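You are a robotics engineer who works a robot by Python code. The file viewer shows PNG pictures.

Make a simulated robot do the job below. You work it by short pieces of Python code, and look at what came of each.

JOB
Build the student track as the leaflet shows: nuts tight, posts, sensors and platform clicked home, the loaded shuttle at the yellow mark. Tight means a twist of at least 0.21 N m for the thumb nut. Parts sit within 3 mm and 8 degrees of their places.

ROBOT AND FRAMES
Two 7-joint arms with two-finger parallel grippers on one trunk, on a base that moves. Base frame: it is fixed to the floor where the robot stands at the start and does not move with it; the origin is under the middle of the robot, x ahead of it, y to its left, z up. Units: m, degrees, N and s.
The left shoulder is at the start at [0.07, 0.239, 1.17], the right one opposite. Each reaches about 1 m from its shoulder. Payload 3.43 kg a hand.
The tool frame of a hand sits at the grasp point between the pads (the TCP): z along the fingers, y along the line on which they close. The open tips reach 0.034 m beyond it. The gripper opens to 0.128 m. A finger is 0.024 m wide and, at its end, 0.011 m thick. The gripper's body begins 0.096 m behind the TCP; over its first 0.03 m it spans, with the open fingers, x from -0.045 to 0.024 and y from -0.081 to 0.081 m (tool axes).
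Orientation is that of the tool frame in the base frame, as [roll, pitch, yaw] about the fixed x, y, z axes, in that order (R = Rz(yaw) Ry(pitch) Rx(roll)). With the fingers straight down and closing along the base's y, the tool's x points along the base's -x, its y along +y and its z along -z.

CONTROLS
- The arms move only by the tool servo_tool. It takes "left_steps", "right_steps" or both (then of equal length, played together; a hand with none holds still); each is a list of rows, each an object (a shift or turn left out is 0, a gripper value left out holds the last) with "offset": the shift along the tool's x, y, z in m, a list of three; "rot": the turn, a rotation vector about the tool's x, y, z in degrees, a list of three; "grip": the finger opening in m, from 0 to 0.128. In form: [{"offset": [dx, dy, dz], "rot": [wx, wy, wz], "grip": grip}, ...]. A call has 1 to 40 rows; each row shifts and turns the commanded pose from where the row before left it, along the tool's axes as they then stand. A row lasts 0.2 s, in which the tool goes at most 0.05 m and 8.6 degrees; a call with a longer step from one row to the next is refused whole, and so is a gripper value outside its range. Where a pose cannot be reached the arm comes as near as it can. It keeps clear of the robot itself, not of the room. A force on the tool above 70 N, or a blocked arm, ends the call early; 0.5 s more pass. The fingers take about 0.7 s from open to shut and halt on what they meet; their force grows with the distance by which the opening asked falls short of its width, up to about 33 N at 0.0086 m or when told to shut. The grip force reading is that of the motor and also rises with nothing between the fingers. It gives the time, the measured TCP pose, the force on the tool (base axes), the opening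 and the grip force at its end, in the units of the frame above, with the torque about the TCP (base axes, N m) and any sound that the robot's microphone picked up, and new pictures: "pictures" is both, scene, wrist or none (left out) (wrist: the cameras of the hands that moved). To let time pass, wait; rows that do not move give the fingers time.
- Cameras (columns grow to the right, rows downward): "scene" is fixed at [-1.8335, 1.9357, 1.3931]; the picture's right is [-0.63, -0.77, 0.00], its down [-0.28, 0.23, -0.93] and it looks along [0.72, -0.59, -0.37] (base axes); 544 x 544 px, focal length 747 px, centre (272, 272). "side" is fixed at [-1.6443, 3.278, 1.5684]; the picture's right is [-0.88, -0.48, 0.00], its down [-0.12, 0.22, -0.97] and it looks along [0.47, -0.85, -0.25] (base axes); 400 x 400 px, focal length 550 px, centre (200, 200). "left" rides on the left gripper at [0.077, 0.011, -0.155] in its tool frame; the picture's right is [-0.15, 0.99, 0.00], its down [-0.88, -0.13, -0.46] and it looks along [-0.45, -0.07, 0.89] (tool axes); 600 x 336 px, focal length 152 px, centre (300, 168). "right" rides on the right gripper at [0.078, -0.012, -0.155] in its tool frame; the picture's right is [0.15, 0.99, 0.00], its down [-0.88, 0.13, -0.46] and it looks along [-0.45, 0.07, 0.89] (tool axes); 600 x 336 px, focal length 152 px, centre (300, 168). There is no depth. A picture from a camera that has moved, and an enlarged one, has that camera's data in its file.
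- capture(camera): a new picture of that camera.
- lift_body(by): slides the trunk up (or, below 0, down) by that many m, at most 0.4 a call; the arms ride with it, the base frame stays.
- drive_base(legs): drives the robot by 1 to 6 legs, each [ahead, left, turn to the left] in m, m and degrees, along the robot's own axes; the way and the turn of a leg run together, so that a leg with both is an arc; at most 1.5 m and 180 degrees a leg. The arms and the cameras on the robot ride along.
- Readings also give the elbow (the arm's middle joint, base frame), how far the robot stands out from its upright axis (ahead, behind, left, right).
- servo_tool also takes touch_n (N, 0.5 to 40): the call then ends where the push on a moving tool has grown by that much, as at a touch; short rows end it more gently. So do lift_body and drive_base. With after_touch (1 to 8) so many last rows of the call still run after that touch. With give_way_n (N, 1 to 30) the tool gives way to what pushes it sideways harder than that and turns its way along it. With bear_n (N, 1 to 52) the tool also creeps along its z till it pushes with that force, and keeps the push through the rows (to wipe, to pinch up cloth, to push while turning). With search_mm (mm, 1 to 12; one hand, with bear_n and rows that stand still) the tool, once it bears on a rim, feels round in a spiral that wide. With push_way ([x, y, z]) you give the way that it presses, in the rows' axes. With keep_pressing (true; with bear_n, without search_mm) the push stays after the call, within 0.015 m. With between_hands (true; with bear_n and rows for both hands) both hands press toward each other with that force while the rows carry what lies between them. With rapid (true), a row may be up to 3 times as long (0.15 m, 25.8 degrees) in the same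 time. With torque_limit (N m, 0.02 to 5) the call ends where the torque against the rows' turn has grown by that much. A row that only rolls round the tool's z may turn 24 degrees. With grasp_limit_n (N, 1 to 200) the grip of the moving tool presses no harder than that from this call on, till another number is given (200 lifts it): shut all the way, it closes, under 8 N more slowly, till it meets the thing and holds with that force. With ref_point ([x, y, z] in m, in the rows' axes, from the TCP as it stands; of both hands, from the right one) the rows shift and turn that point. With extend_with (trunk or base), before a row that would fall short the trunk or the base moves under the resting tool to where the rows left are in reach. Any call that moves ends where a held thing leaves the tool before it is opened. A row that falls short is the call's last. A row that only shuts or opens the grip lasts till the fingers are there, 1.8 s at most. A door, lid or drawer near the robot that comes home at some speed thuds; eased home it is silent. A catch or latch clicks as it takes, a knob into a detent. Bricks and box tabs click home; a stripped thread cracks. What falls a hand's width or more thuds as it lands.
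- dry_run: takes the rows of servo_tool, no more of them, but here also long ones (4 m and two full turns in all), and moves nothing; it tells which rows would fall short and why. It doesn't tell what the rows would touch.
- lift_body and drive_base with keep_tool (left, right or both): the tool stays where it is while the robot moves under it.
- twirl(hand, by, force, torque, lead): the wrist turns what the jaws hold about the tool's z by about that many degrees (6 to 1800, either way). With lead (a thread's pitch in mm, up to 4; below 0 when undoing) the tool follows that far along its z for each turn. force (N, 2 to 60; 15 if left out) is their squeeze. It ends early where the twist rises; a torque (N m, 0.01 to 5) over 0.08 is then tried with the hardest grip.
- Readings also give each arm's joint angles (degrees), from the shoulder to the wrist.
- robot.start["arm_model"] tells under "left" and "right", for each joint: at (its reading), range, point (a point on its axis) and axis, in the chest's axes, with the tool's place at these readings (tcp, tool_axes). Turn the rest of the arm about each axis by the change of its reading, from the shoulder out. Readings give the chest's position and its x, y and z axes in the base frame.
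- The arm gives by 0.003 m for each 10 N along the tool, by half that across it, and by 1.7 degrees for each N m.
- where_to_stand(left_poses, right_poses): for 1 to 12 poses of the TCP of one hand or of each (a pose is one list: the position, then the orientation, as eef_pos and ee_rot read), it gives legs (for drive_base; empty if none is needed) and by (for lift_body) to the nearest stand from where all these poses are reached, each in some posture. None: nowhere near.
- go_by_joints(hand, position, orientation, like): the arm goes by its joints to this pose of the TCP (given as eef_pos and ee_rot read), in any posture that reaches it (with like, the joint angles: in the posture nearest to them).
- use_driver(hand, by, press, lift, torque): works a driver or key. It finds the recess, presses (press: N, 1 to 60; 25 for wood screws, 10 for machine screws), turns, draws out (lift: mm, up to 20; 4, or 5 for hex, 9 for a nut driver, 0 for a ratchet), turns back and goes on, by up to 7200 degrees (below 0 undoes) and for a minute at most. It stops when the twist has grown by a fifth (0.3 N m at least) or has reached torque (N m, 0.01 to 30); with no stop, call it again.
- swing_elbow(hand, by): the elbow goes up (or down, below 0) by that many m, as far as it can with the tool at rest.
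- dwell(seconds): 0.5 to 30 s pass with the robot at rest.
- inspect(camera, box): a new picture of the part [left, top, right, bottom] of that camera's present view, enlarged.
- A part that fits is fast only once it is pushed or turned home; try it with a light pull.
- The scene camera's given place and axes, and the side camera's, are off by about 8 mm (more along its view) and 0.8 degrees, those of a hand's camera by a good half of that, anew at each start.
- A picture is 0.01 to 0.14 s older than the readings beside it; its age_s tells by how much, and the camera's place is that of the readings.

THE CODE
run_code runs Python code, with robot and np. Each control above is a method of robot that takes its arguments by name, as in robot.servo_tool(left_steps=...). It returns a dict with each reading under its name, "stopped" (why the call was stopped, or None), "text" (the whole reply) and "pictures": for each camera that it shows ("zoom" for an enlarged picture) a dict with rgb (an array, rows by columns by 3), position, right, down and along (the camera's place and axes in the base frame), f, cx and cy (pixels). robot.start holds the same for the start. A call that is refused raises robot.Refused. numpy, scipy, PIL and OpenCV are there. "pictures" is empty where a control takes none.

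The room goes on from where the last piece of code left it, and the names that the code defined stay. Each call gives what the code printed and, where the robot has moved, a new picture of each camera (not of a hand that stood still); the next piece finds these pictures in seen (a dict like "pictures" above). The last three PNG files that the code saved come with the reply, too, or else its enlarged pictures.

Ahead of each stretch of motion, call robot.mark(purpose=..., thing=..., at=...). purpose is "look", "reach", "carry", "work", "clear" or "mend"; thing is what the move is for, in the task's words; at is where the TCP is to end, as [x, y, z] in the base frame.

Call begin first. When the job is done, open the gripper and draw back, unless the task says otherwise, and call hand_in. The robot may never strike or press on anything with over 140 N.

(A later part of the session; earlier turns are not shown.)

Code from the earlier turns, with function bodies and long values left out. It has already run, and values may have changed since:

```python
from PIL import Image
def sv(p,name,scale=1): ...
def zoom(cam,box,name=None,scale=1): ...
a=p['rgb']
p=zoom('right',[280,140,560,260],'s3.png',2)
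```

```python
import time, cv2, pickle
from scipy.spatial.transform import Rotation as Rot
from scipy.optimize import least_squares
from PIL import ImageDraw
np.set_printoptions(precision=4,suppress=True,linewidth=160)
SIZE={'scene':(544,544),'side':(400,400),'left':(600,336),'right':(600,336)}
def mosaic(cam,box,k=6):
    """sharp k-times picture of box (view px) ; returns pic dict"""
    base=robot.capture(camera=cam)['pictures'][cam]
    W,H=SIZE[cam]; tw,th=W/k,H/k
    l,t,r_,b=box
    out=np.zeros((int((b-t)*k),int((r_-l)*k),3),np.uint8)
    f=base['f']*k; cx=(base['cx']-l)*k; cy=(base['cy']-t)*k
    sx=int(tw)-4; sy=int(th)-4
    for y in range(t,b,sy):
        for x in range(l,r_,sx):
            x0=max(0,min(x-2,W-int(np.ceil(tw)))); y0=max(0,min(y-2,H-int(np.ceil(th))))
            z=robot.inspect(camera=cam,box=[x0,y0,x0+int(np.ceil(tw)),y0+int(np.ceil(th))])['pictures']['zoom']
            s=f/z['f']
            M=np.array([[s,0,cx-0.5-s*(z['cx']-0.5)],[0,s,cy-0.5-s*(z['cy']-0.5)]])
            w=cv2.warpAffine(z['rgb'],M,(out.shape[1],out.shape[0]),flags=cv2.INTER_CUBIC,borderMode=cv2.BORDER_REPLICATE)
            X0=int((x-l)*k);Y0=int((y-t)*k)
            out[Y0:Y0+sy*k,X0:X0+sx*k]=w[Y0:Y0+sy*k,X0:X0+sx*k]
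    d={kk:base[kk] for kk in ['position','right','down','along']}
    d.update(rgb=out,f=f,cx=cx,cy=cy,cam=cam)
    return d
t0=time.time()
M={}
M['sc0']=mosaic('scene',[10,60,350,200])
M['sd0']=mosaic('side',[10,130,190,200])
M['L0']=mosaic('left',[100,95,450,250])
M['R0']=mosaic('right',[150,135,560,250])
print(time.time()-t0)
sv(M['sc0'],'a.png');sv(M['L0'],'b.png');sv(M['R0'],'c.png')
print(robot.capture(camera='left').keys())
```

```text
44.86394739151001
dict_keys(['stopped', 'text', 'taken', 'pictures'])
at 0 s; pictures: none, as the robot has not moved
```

View /workdir/runs/start0/a.png

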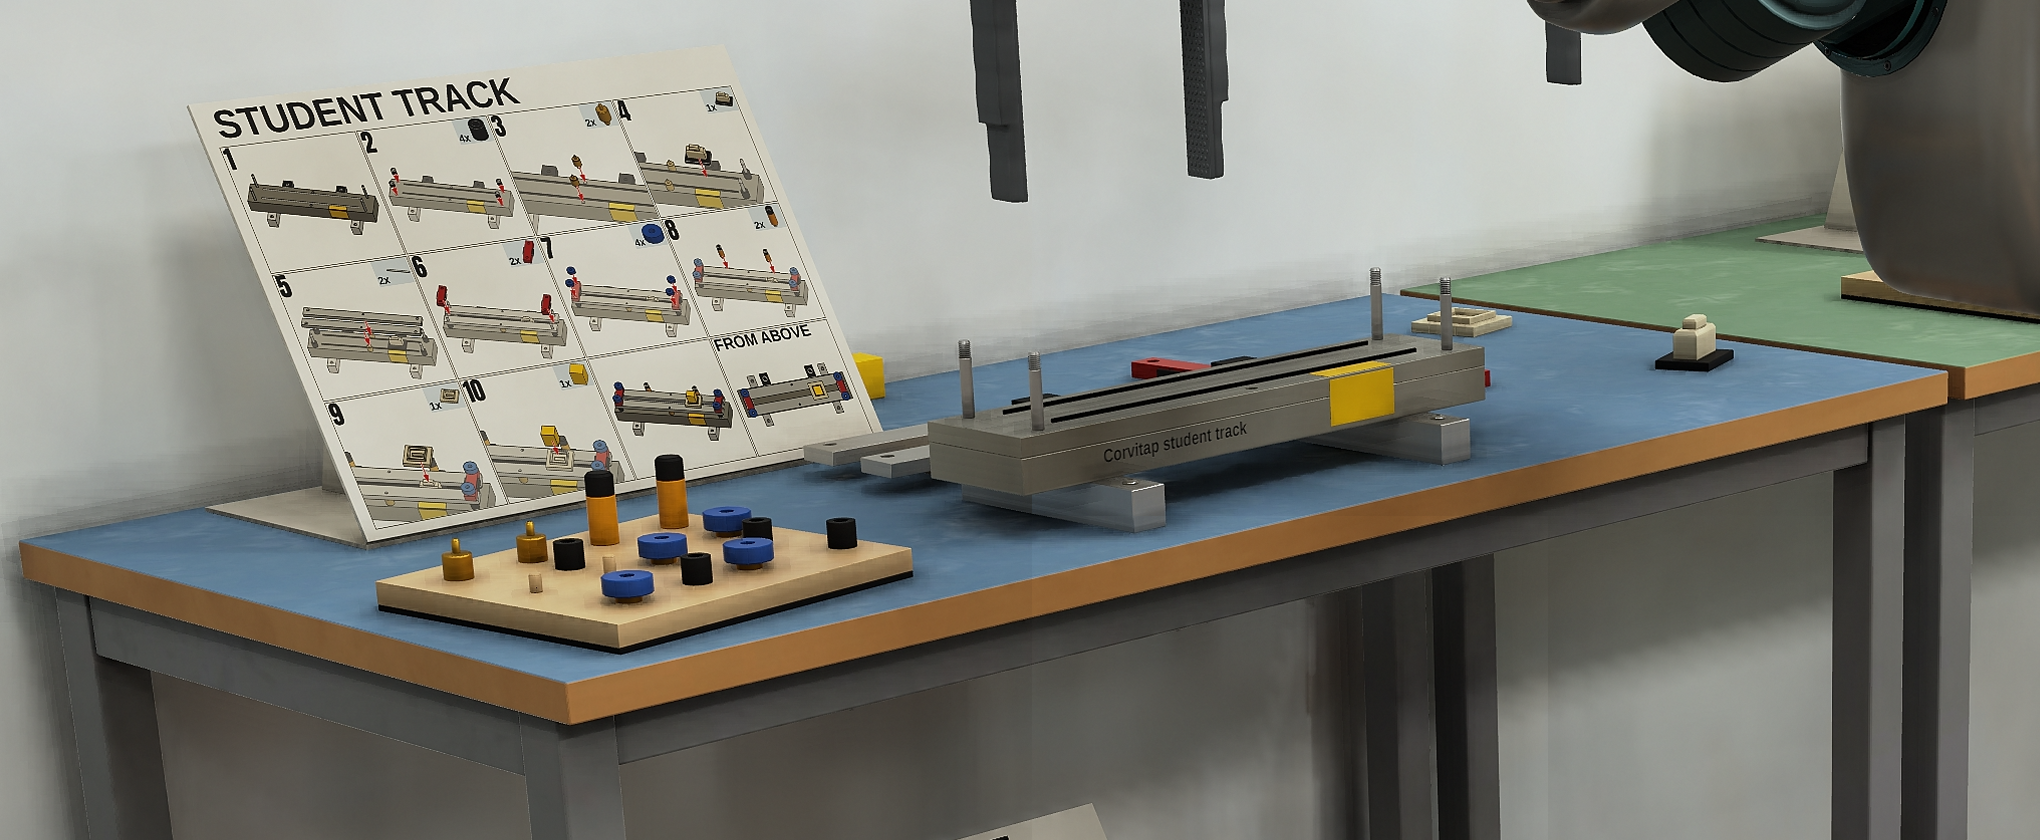

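View /workdir/runs/start0/b.png

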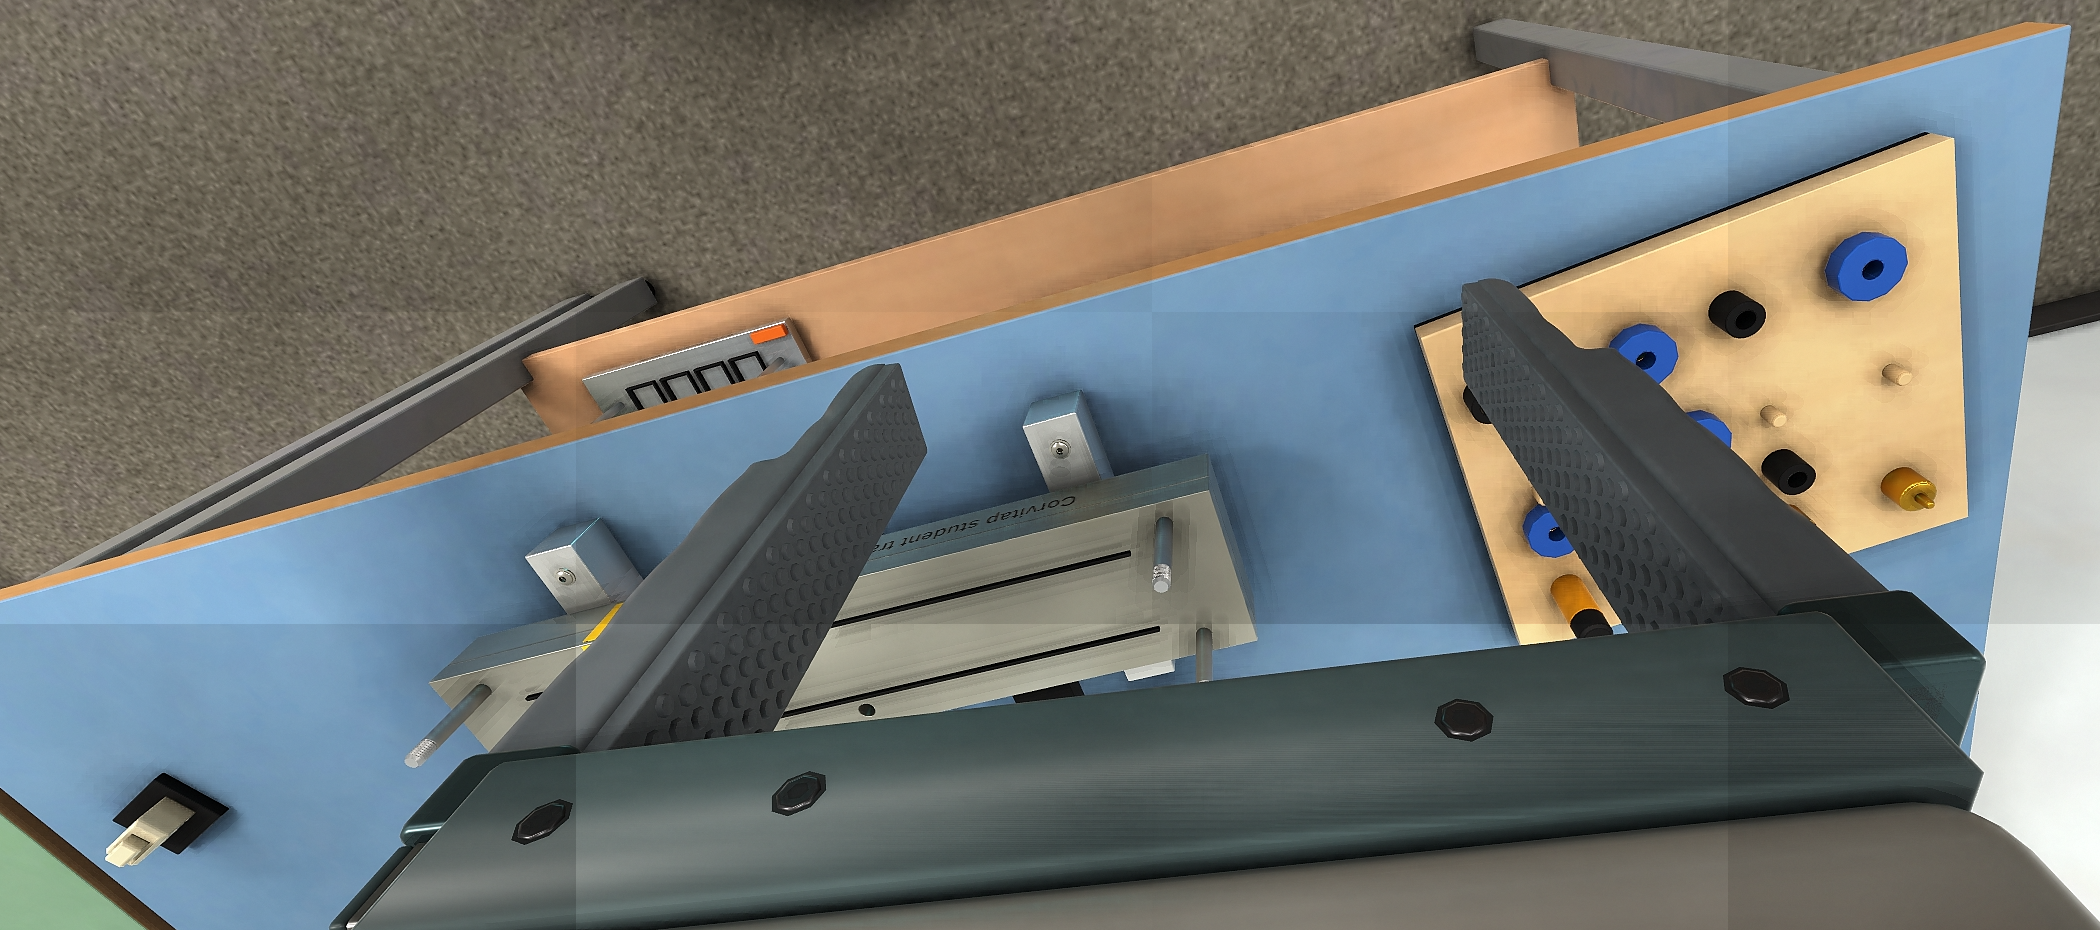

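View /workdir/runs/start0/c.png

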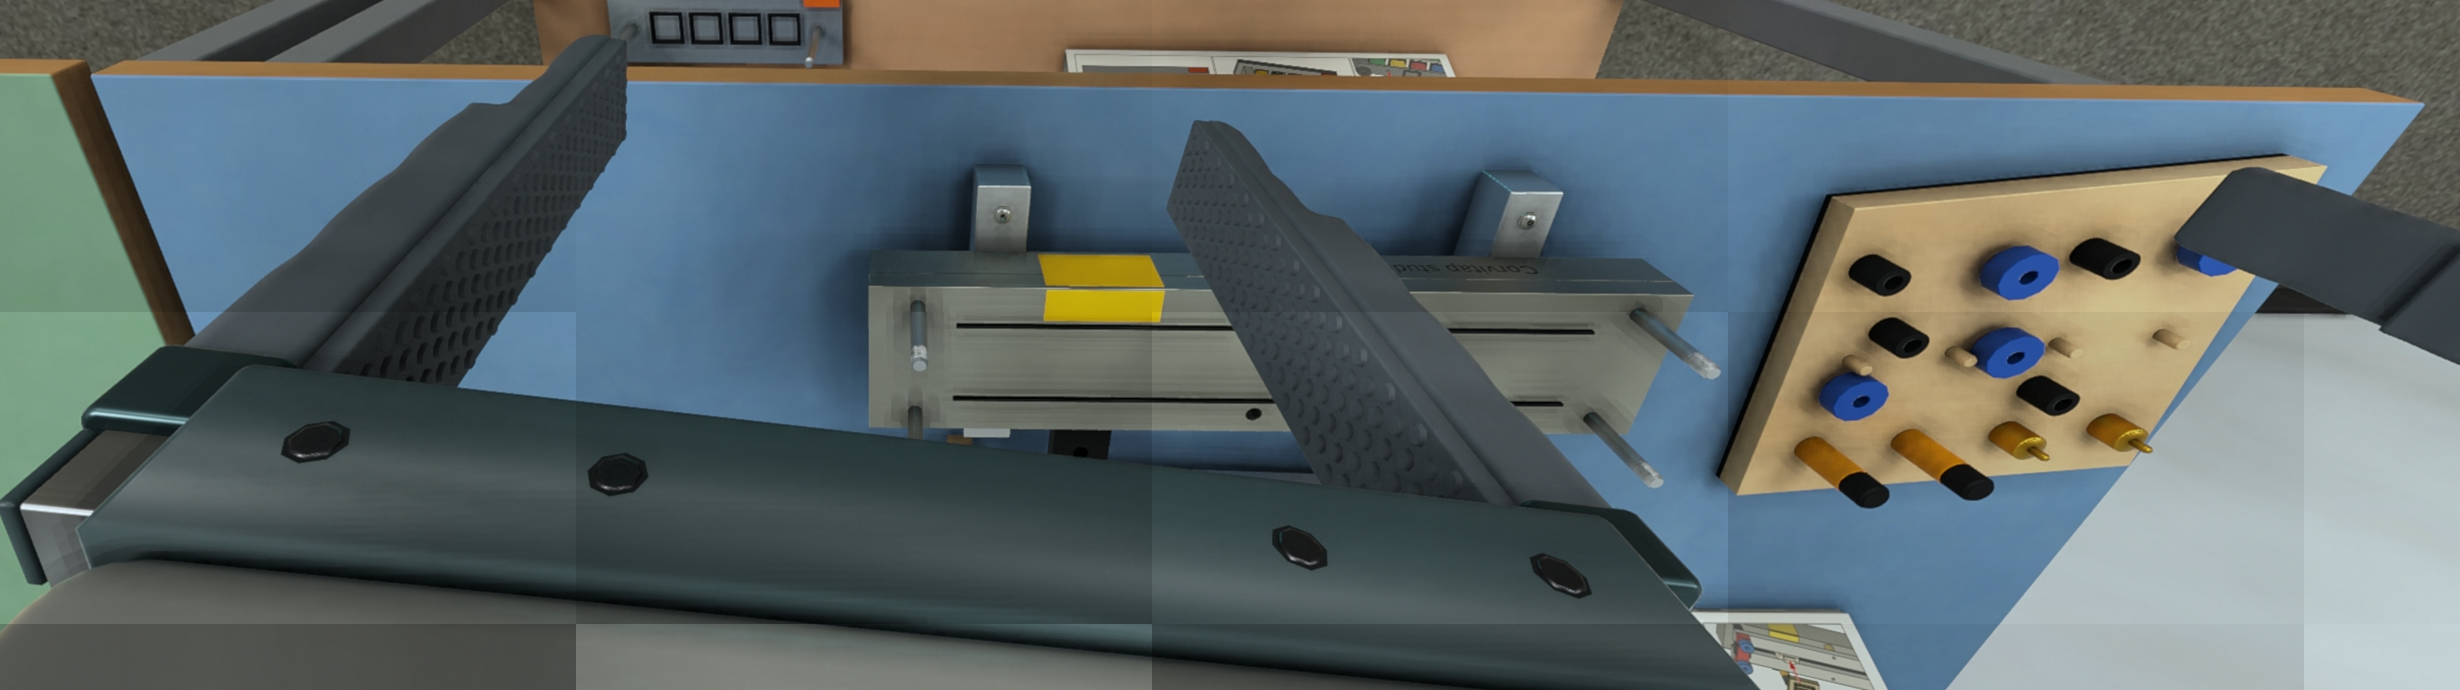

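```python
def Rm(rpy): return Rot.from_euler('xyz',rpy,degrees=True).as_matrix()
STATE=dict(robot.start)
def tcp(h,st=None):
    st=st or STATE
    return np.array(st[h+'_eef_pos'],float),Rm(st[h+'_ee_rot'])
for k,h in [('L0','left'),('R0','right')]:
    M[k]['tcp']=tcp(h); M[k]['grip']=STATE[h+'_grip_width']
CAL={c:np.zeros(6) for c in SIZE}   # shift and rotvec in camera axes
def campose(pic,cal=None):
    cal=(cal or CAL)[pic['cam']]
    R=np.array([pic['right'],pic['down'],pic['along']],float).T
    U,_,Vt=np.linalg.svd(R); R=U@Vt
    p=np.array(pic['position'],float)+R@cal[:3]
    R=R@Rot.from_rotvec(cal[3:6]).as_matrix()
    if 'adj' in pic:
        p=p+pic['adj'][:3]; R=Rot.from_rotvec(pic['adj'][3:]).as_matrix()@R
    return p,R
def proj(pic,P,cal=None):
    p,R=campose(pic,cal); q=(np.asarray(P,float)-p)@R
    return np.stack([pic['cx']+pic['f']*q[...,0]/q[...,2],pic['cy']+pic['f']*q[...,1]/q[...,2]],-1)
def ray(pic,uv,cal=None):
    p,R=campose(pic,cal); d=R@np.array([(uv[0]-pic['cx'])/pic['f'],(uv[1]-pic['cy'])/pic['f'],1.0]); return p,d/np.linalg.norm(d)
def onz(pic,uv,z):
    p,d=ray(pic,uv); return p+d*(z-p[2])/d[2]
def tri(obs):
    A=np.zeros((3,3));b=np.zeros(3)
    for k,uv in obs:
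        p,d=ray(M[k],uv); Q=np.eye(3)-np.outer(d,d); A+=Q;b+=Q@p
    return np.linalg.solve(A,b)
def sheet(items,name,half=30,k=5,cols=6):
    """items: (pickey, uv, label, [extra uv pts])"""
    n=len(items); rows=(n+cols-1)//cols; S=2*half*k
    out=Image.new('RGB',(min(cols,n)*S,rows*S))
    for i,it in enumerate(items):
        key,uv,lab=it[:3]
        im=Image.fromarray(M[key]['rgb'])
        u0,v0=int(round(uv[0]))-half,int(round(uv[1]))-half
        c=im.crop((u0,v0,u0+2*half,v0+2*half)).resize((S,S),Image.BICUBIC)
        d=ImageDraw.Draw(c); x,y=(uv[0]-u0)*k,(uv[1]-v0)*k
        for a,b in [(-14,-4),(4,14)]:
            d.line([x+a,y,x+b,y],fill=(255,0,0)); d.line([x,y+a,x,y+b],fill=(255,0,0))
        if len(it)>3:
            for q in it[3]:
                x,y=(q[0]-u0)*k,(q[1]-v0)*k; d.ellipse([x-1,y-1,x+1,y+1],fill=(0,255,0))
        d.text((3,3),f'{key} {lab} {uv[0]:.1f},{uv[1]:.1f}',fill=(255,0,255))
        d.rectangle([0,0,S-1,S-1],outline=(0,0,0))
        out.paste(c,((i%cols)*S,(i//cols)*S))
    out.save(name)
OBS={}
OBS['sc0']=dict(tNL=(568,684),tFL=(21,541),tNR=(1947,373),bFL=(377,581),bNL=(619,625),bNR=(912,548),
 sFL=(964,341),sNL=(1034,353),sFR=(1375,268),sNR=(1445,278),cFL=(929,420),cNL=(1023,437),cNR=(1485,347),
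 n1=(627,576),n2=(748,542),n3=(662,538),n4=(727,512),k1=(696,555),k2=(842,520),k3=(757,519),k4=(568,540),p1=(456,539),p2=(529,521),e1=(598,472),e2=(668,456),g1=(535,574),hN=(1252,388))
OBS['L0']=dict(tNL=(2069,27),bNL=(1954,139),bFL=(1968,517),bNR=(1421,338),sNL=(1161,584),sNR=(413,761),cNL=(1211,489),cFL=(1256,640),cNR=(429,682),
 wL=(1060,449),wR=(565,577),n1=(1873,269),n2=(1647,359),n4=(1555,534),k1=(1745,319),k4=(1797,478),p1=(1932,504),g1=(1903,378),hF=(867,709))
OBS['R0']=dict(tNL=(2423,103),tNR=(92,75),bNL=(2326,166),bNR=(1855,208),bFR=(1738,494),sNR=(920,365),sNL=(1712,373),sFL=(1654,482),cNR=(869,286),cNL=(1693,294),cFR=(870,427),
 wR=(1002,214),wL=(1528,221),n2=(2028,277),n3=(2017,358),n4=(1862,401),k1=(2121,266),k2=(1891,282),k3=(1910,344),k4=(2061,402),p1=(2149,449),p2=(2046,457),e1=(1975,488),e2=(1871,495),hF=(1253,413),g1=(2184,344))
for key in OBS: sheet([(key,uv,n) for n,uv in OBS[key].items()],key+'.png',half=25,k=5,cols=7)
sv(M['sd0'],'a.png',2)
```

```text
at 0 s; pictures: sc0.png, L0.png, R0.png
```

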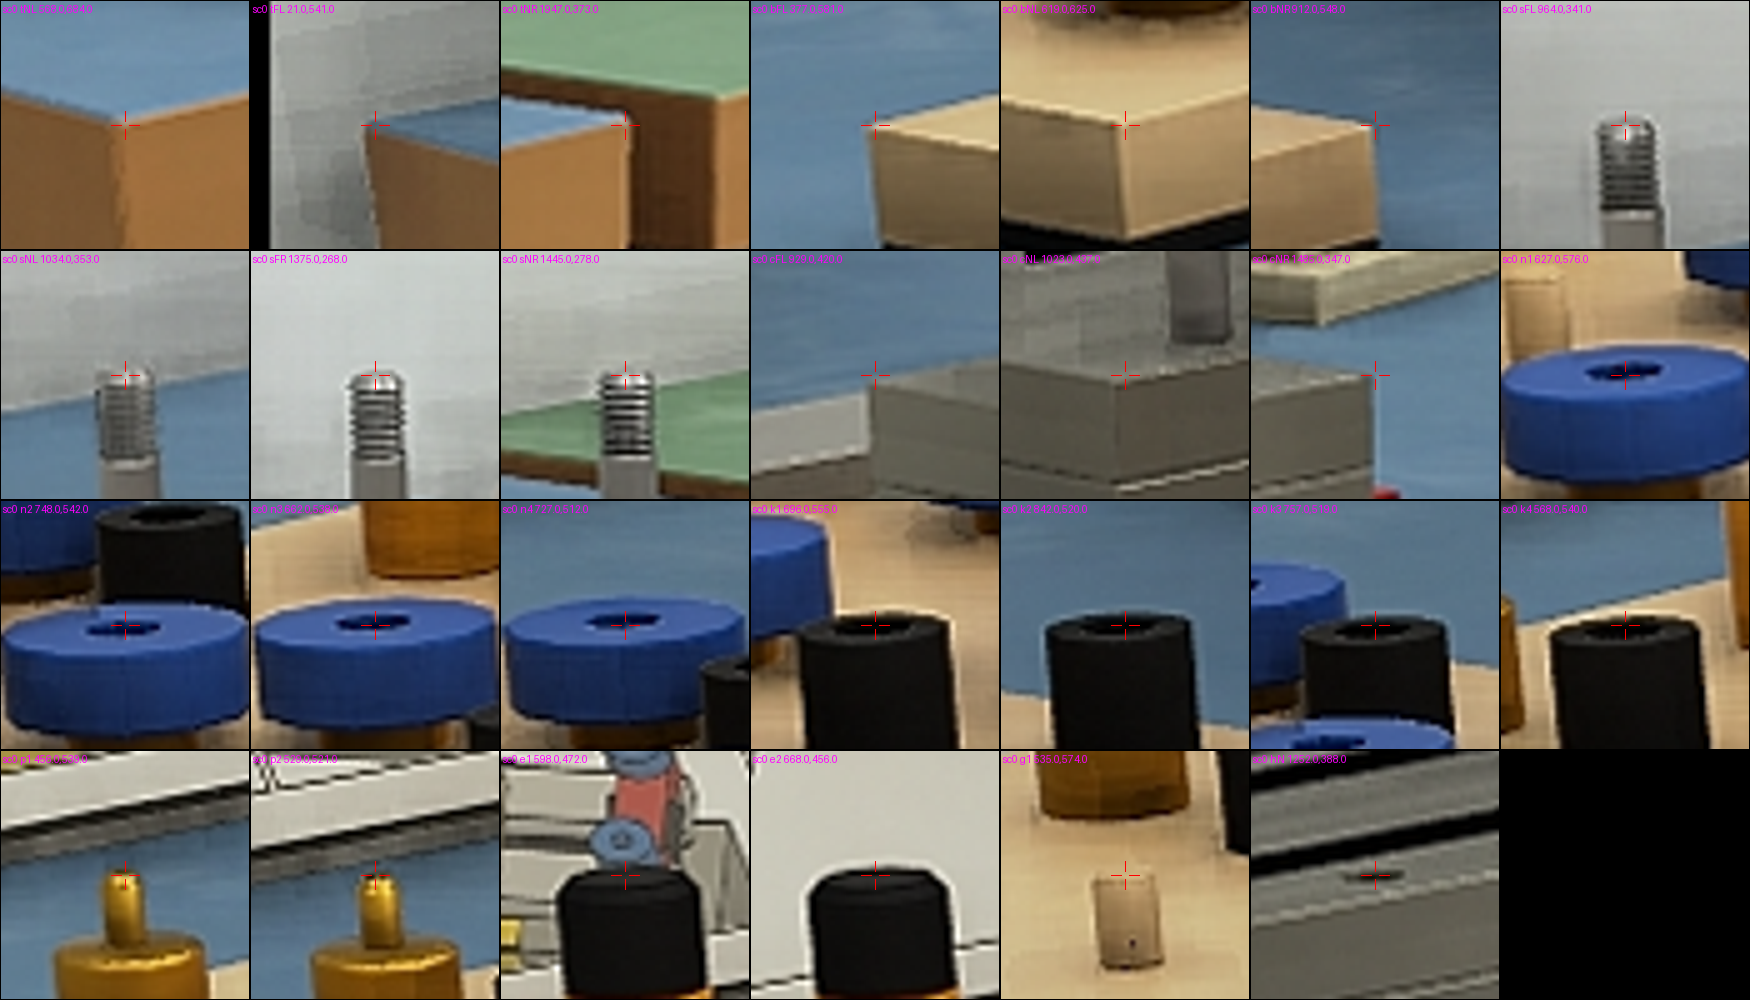

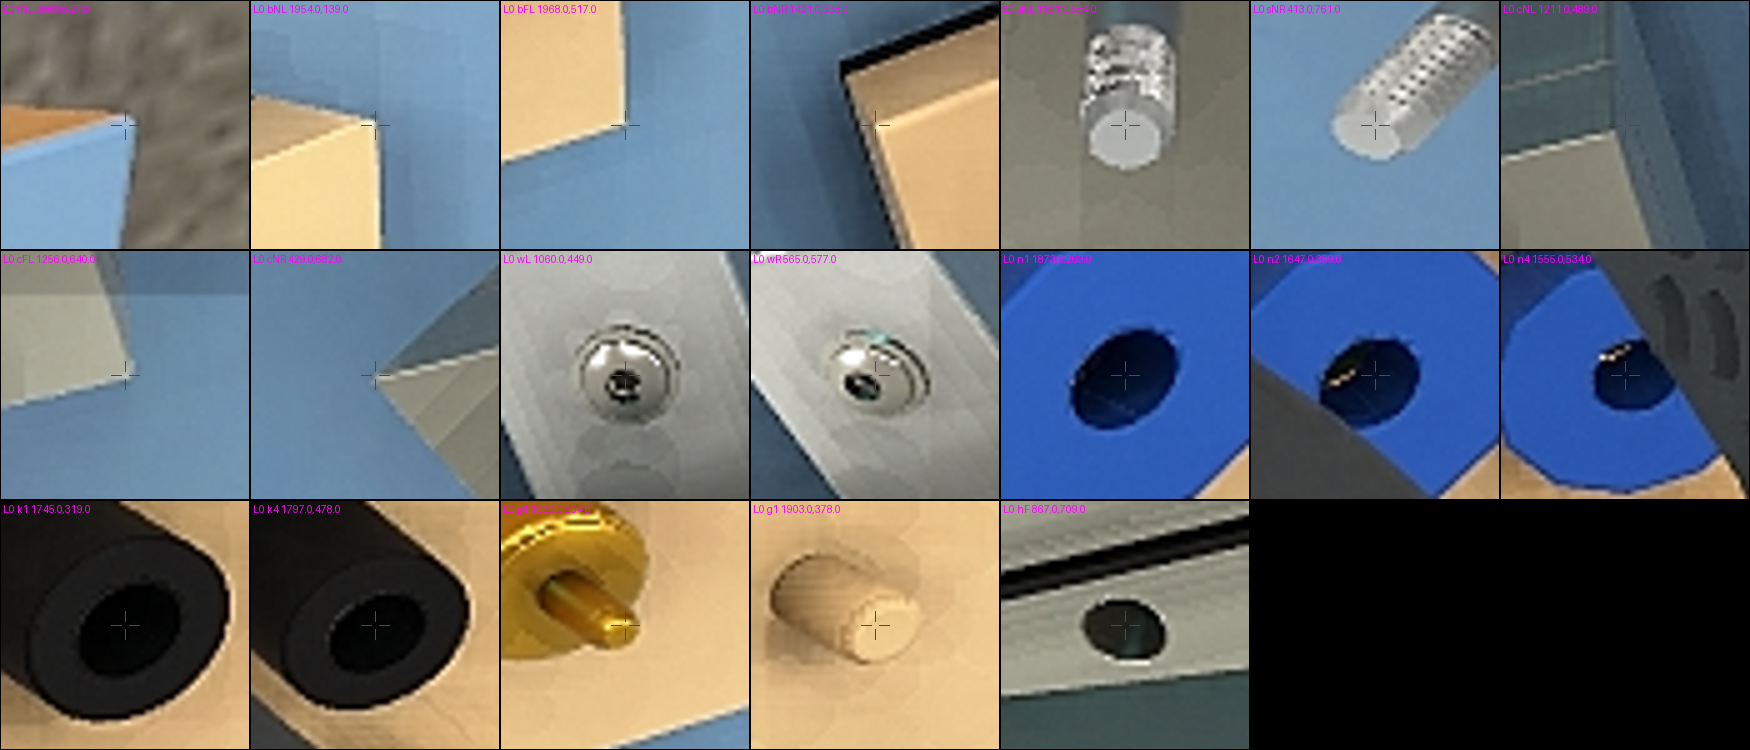

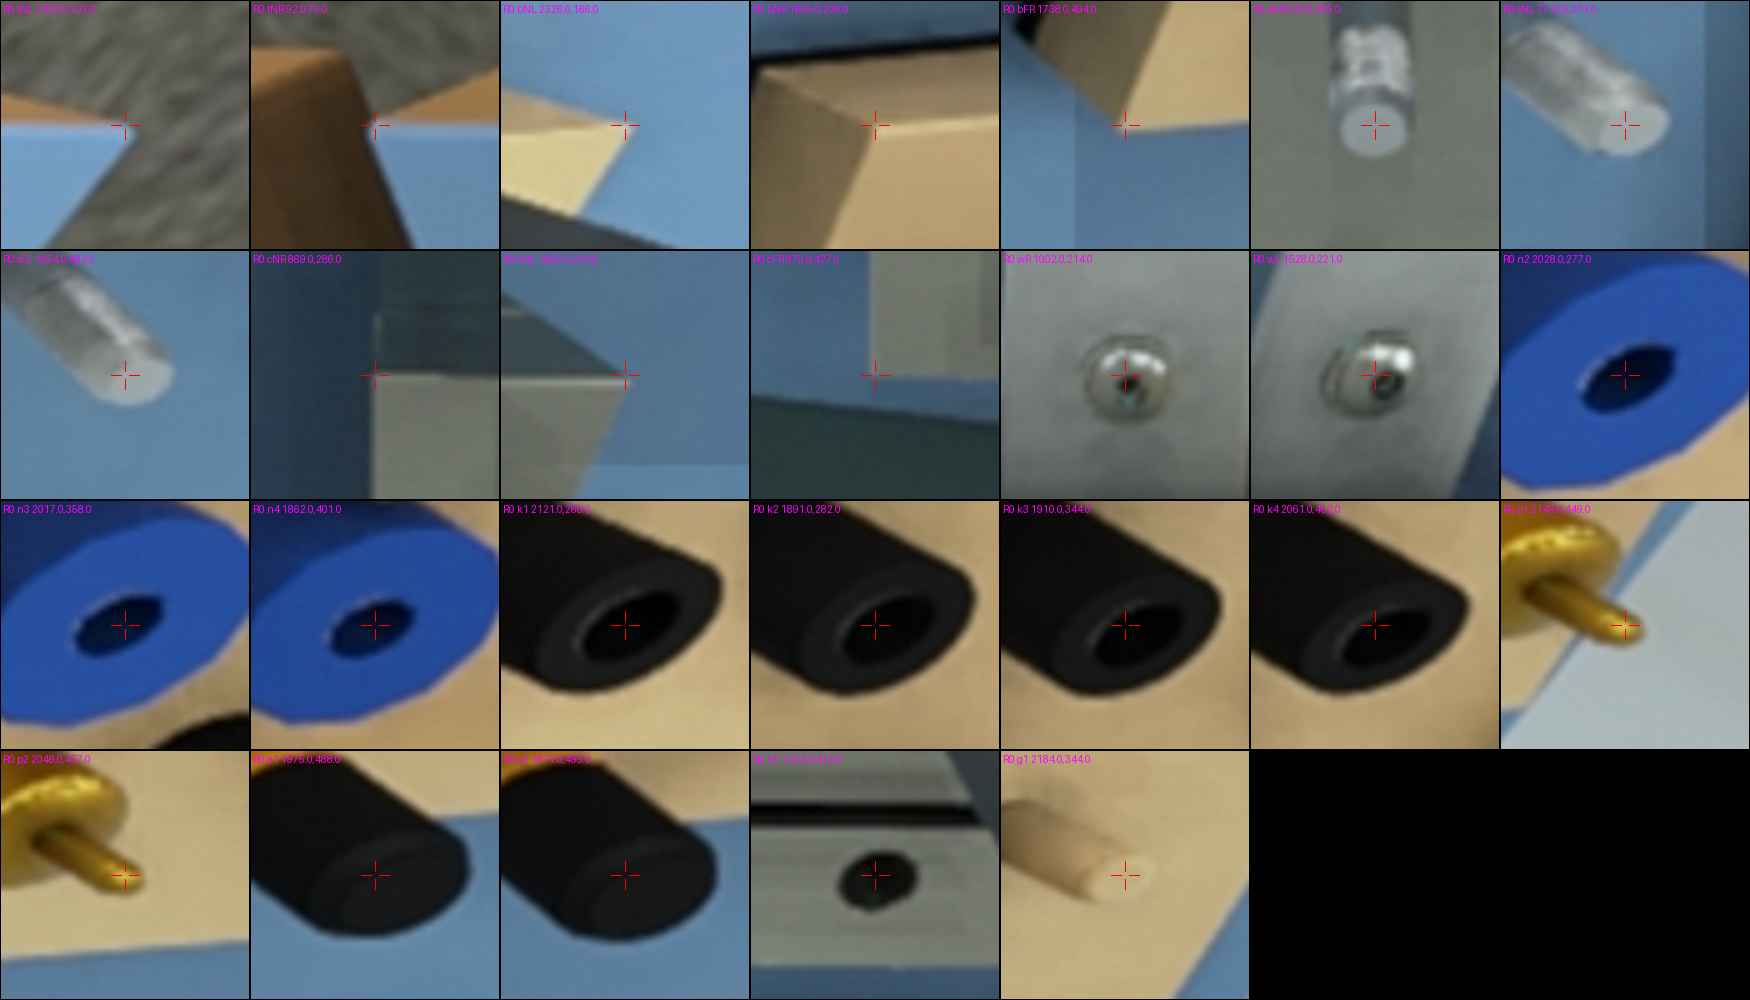

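View /workdir/runs/start0/sc0.png

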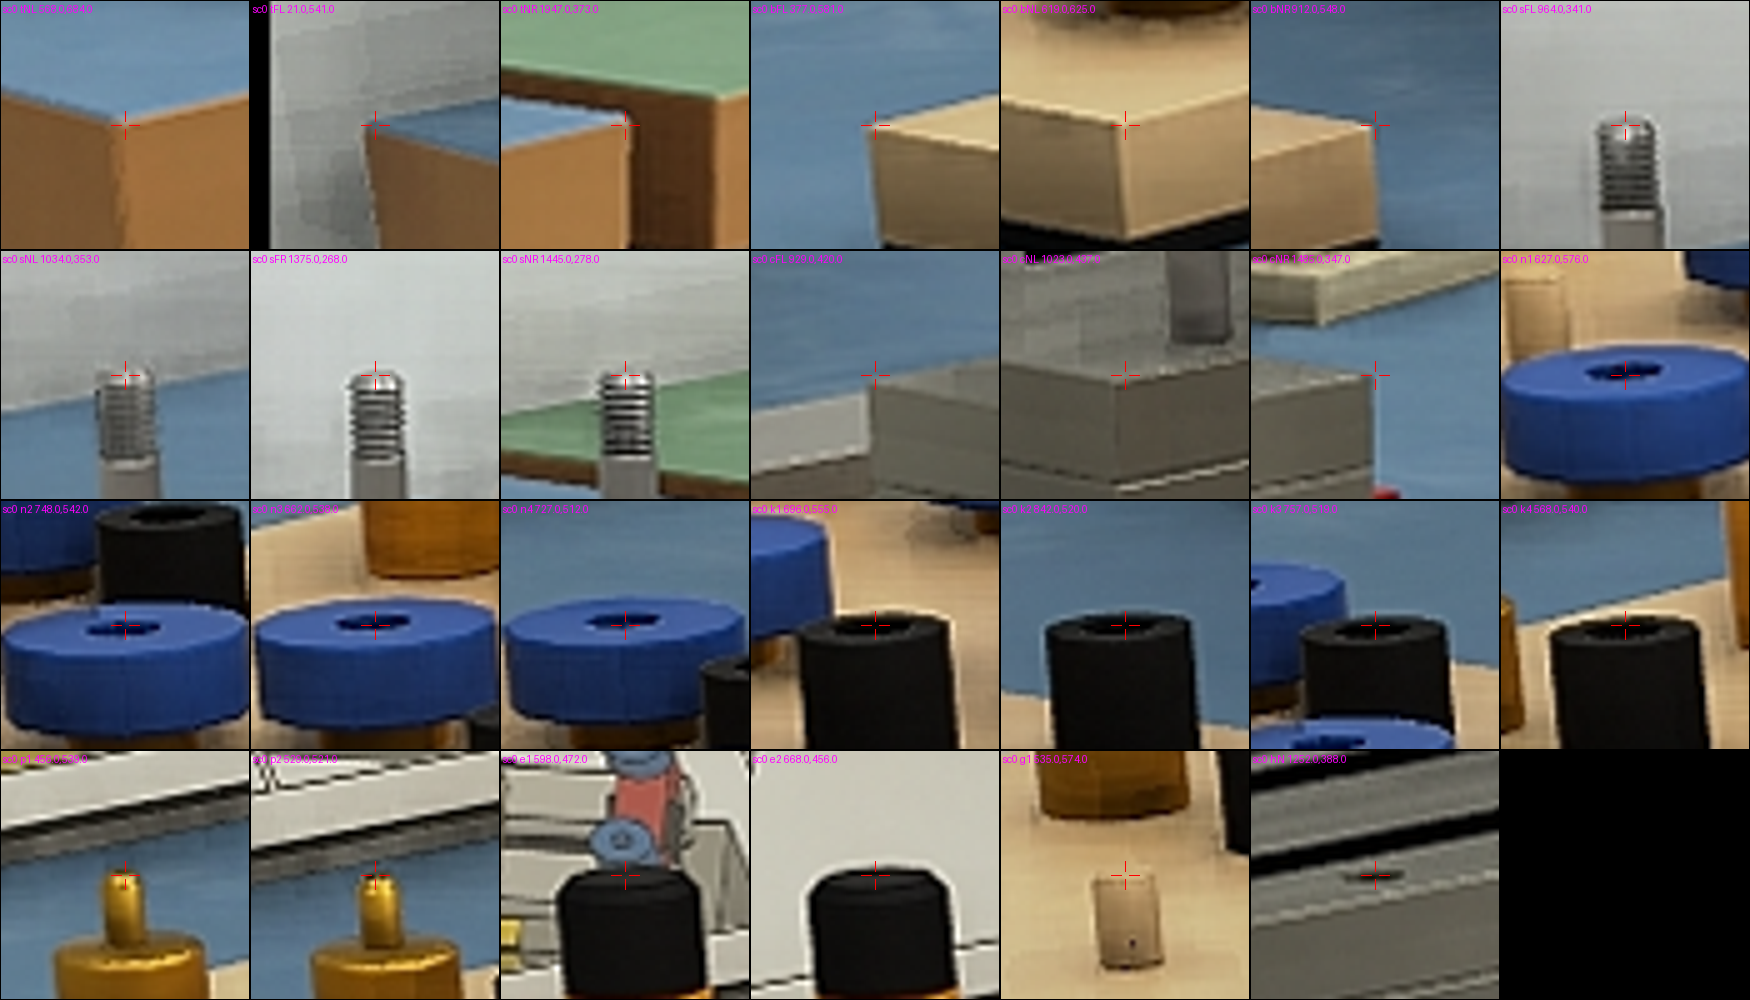

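```python
def nud(key,**kw):
    for n,d in kw.items(): OBS[key][n]=(OBS[key][n][0]+d[0],OBS[key][n][1]+d[1])
nud('sc0',tNL=(-.8,0),tFL=(-1.5,0),tNR=(.6,-1),bFL=(-1,0),bNL=(-.8,0),cFL=(-1,1.6),cNL=(-1.4,1),cNR=(-.4,0),n1=(-.2,-.8),n2=(-.3,.6),n3=(-.2,-.6),n4=(-.3,-.8),k2=(-1,-.2),k3=(0,.8),k4=(0,.2),k1=(0,.2),e1=(.8,0),e2=(.8,0),g1=(-.4,0),hN=(-.4,.3),p1=(-.4,-.5))
nud('L0',tNL=(2,-1.5),bNL=(.4,-.6),bNR=(0,1),sNL=(0,2.8),sNR=(-1.4,1),cNL=(-1.8,1.2),cFL=(1.6,0),cNR=(-.4,1),wL=(-.4,2),wR=(-2.4,2),n1=(0,.9),n2=(-1,1),n4=(1.7,0),k1=(.8,1),k4=(.5,1.4),p1=(-.2,1.6),g1=(2,1),hF=(0,.9))
nud('R0',tNL=(2,.5),tNR=(-1.5,0),bNL=(2,0),bNR=(0,1),bFR=(-1.6,1.4),sNR=(-.3,1),sNL=(1.4,.6),sFL=(1.8,.8),cNL=(1.4,1),cFR=(-1,.4),wR=(.8,2),wL=(2,1.8),n2=(.8,.6),n3=(-1.2,.2),n4=(-.8,.7),k1=(.8,.2),k2=(2,.8),k3=(1.8,1.6),k4=(1.6,2),p1=(2,1.8),p2=(2,1.4),e1=(4.5,3.5),e2=(3.6,3.6),hF=(.6,1.1),g1=(-.6,.4))
items=[]
for key in ['L0','R0']:
    p,R=M[key]['tcp']
    for sy in [-1,1]:
        pts=[proj(M[key],p+R@np.array([sx*0.012,sy*0.064,0.034])) for sx in [-1,1]]
        items.append((key,np.mean(pts,0),str(sy),pts))
sheet(items,'b.png',half=80,k=5,cols=2)
sv(M['sd0'],'a.png',2)
```

```text
at 0 s; pictures: b.png
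```

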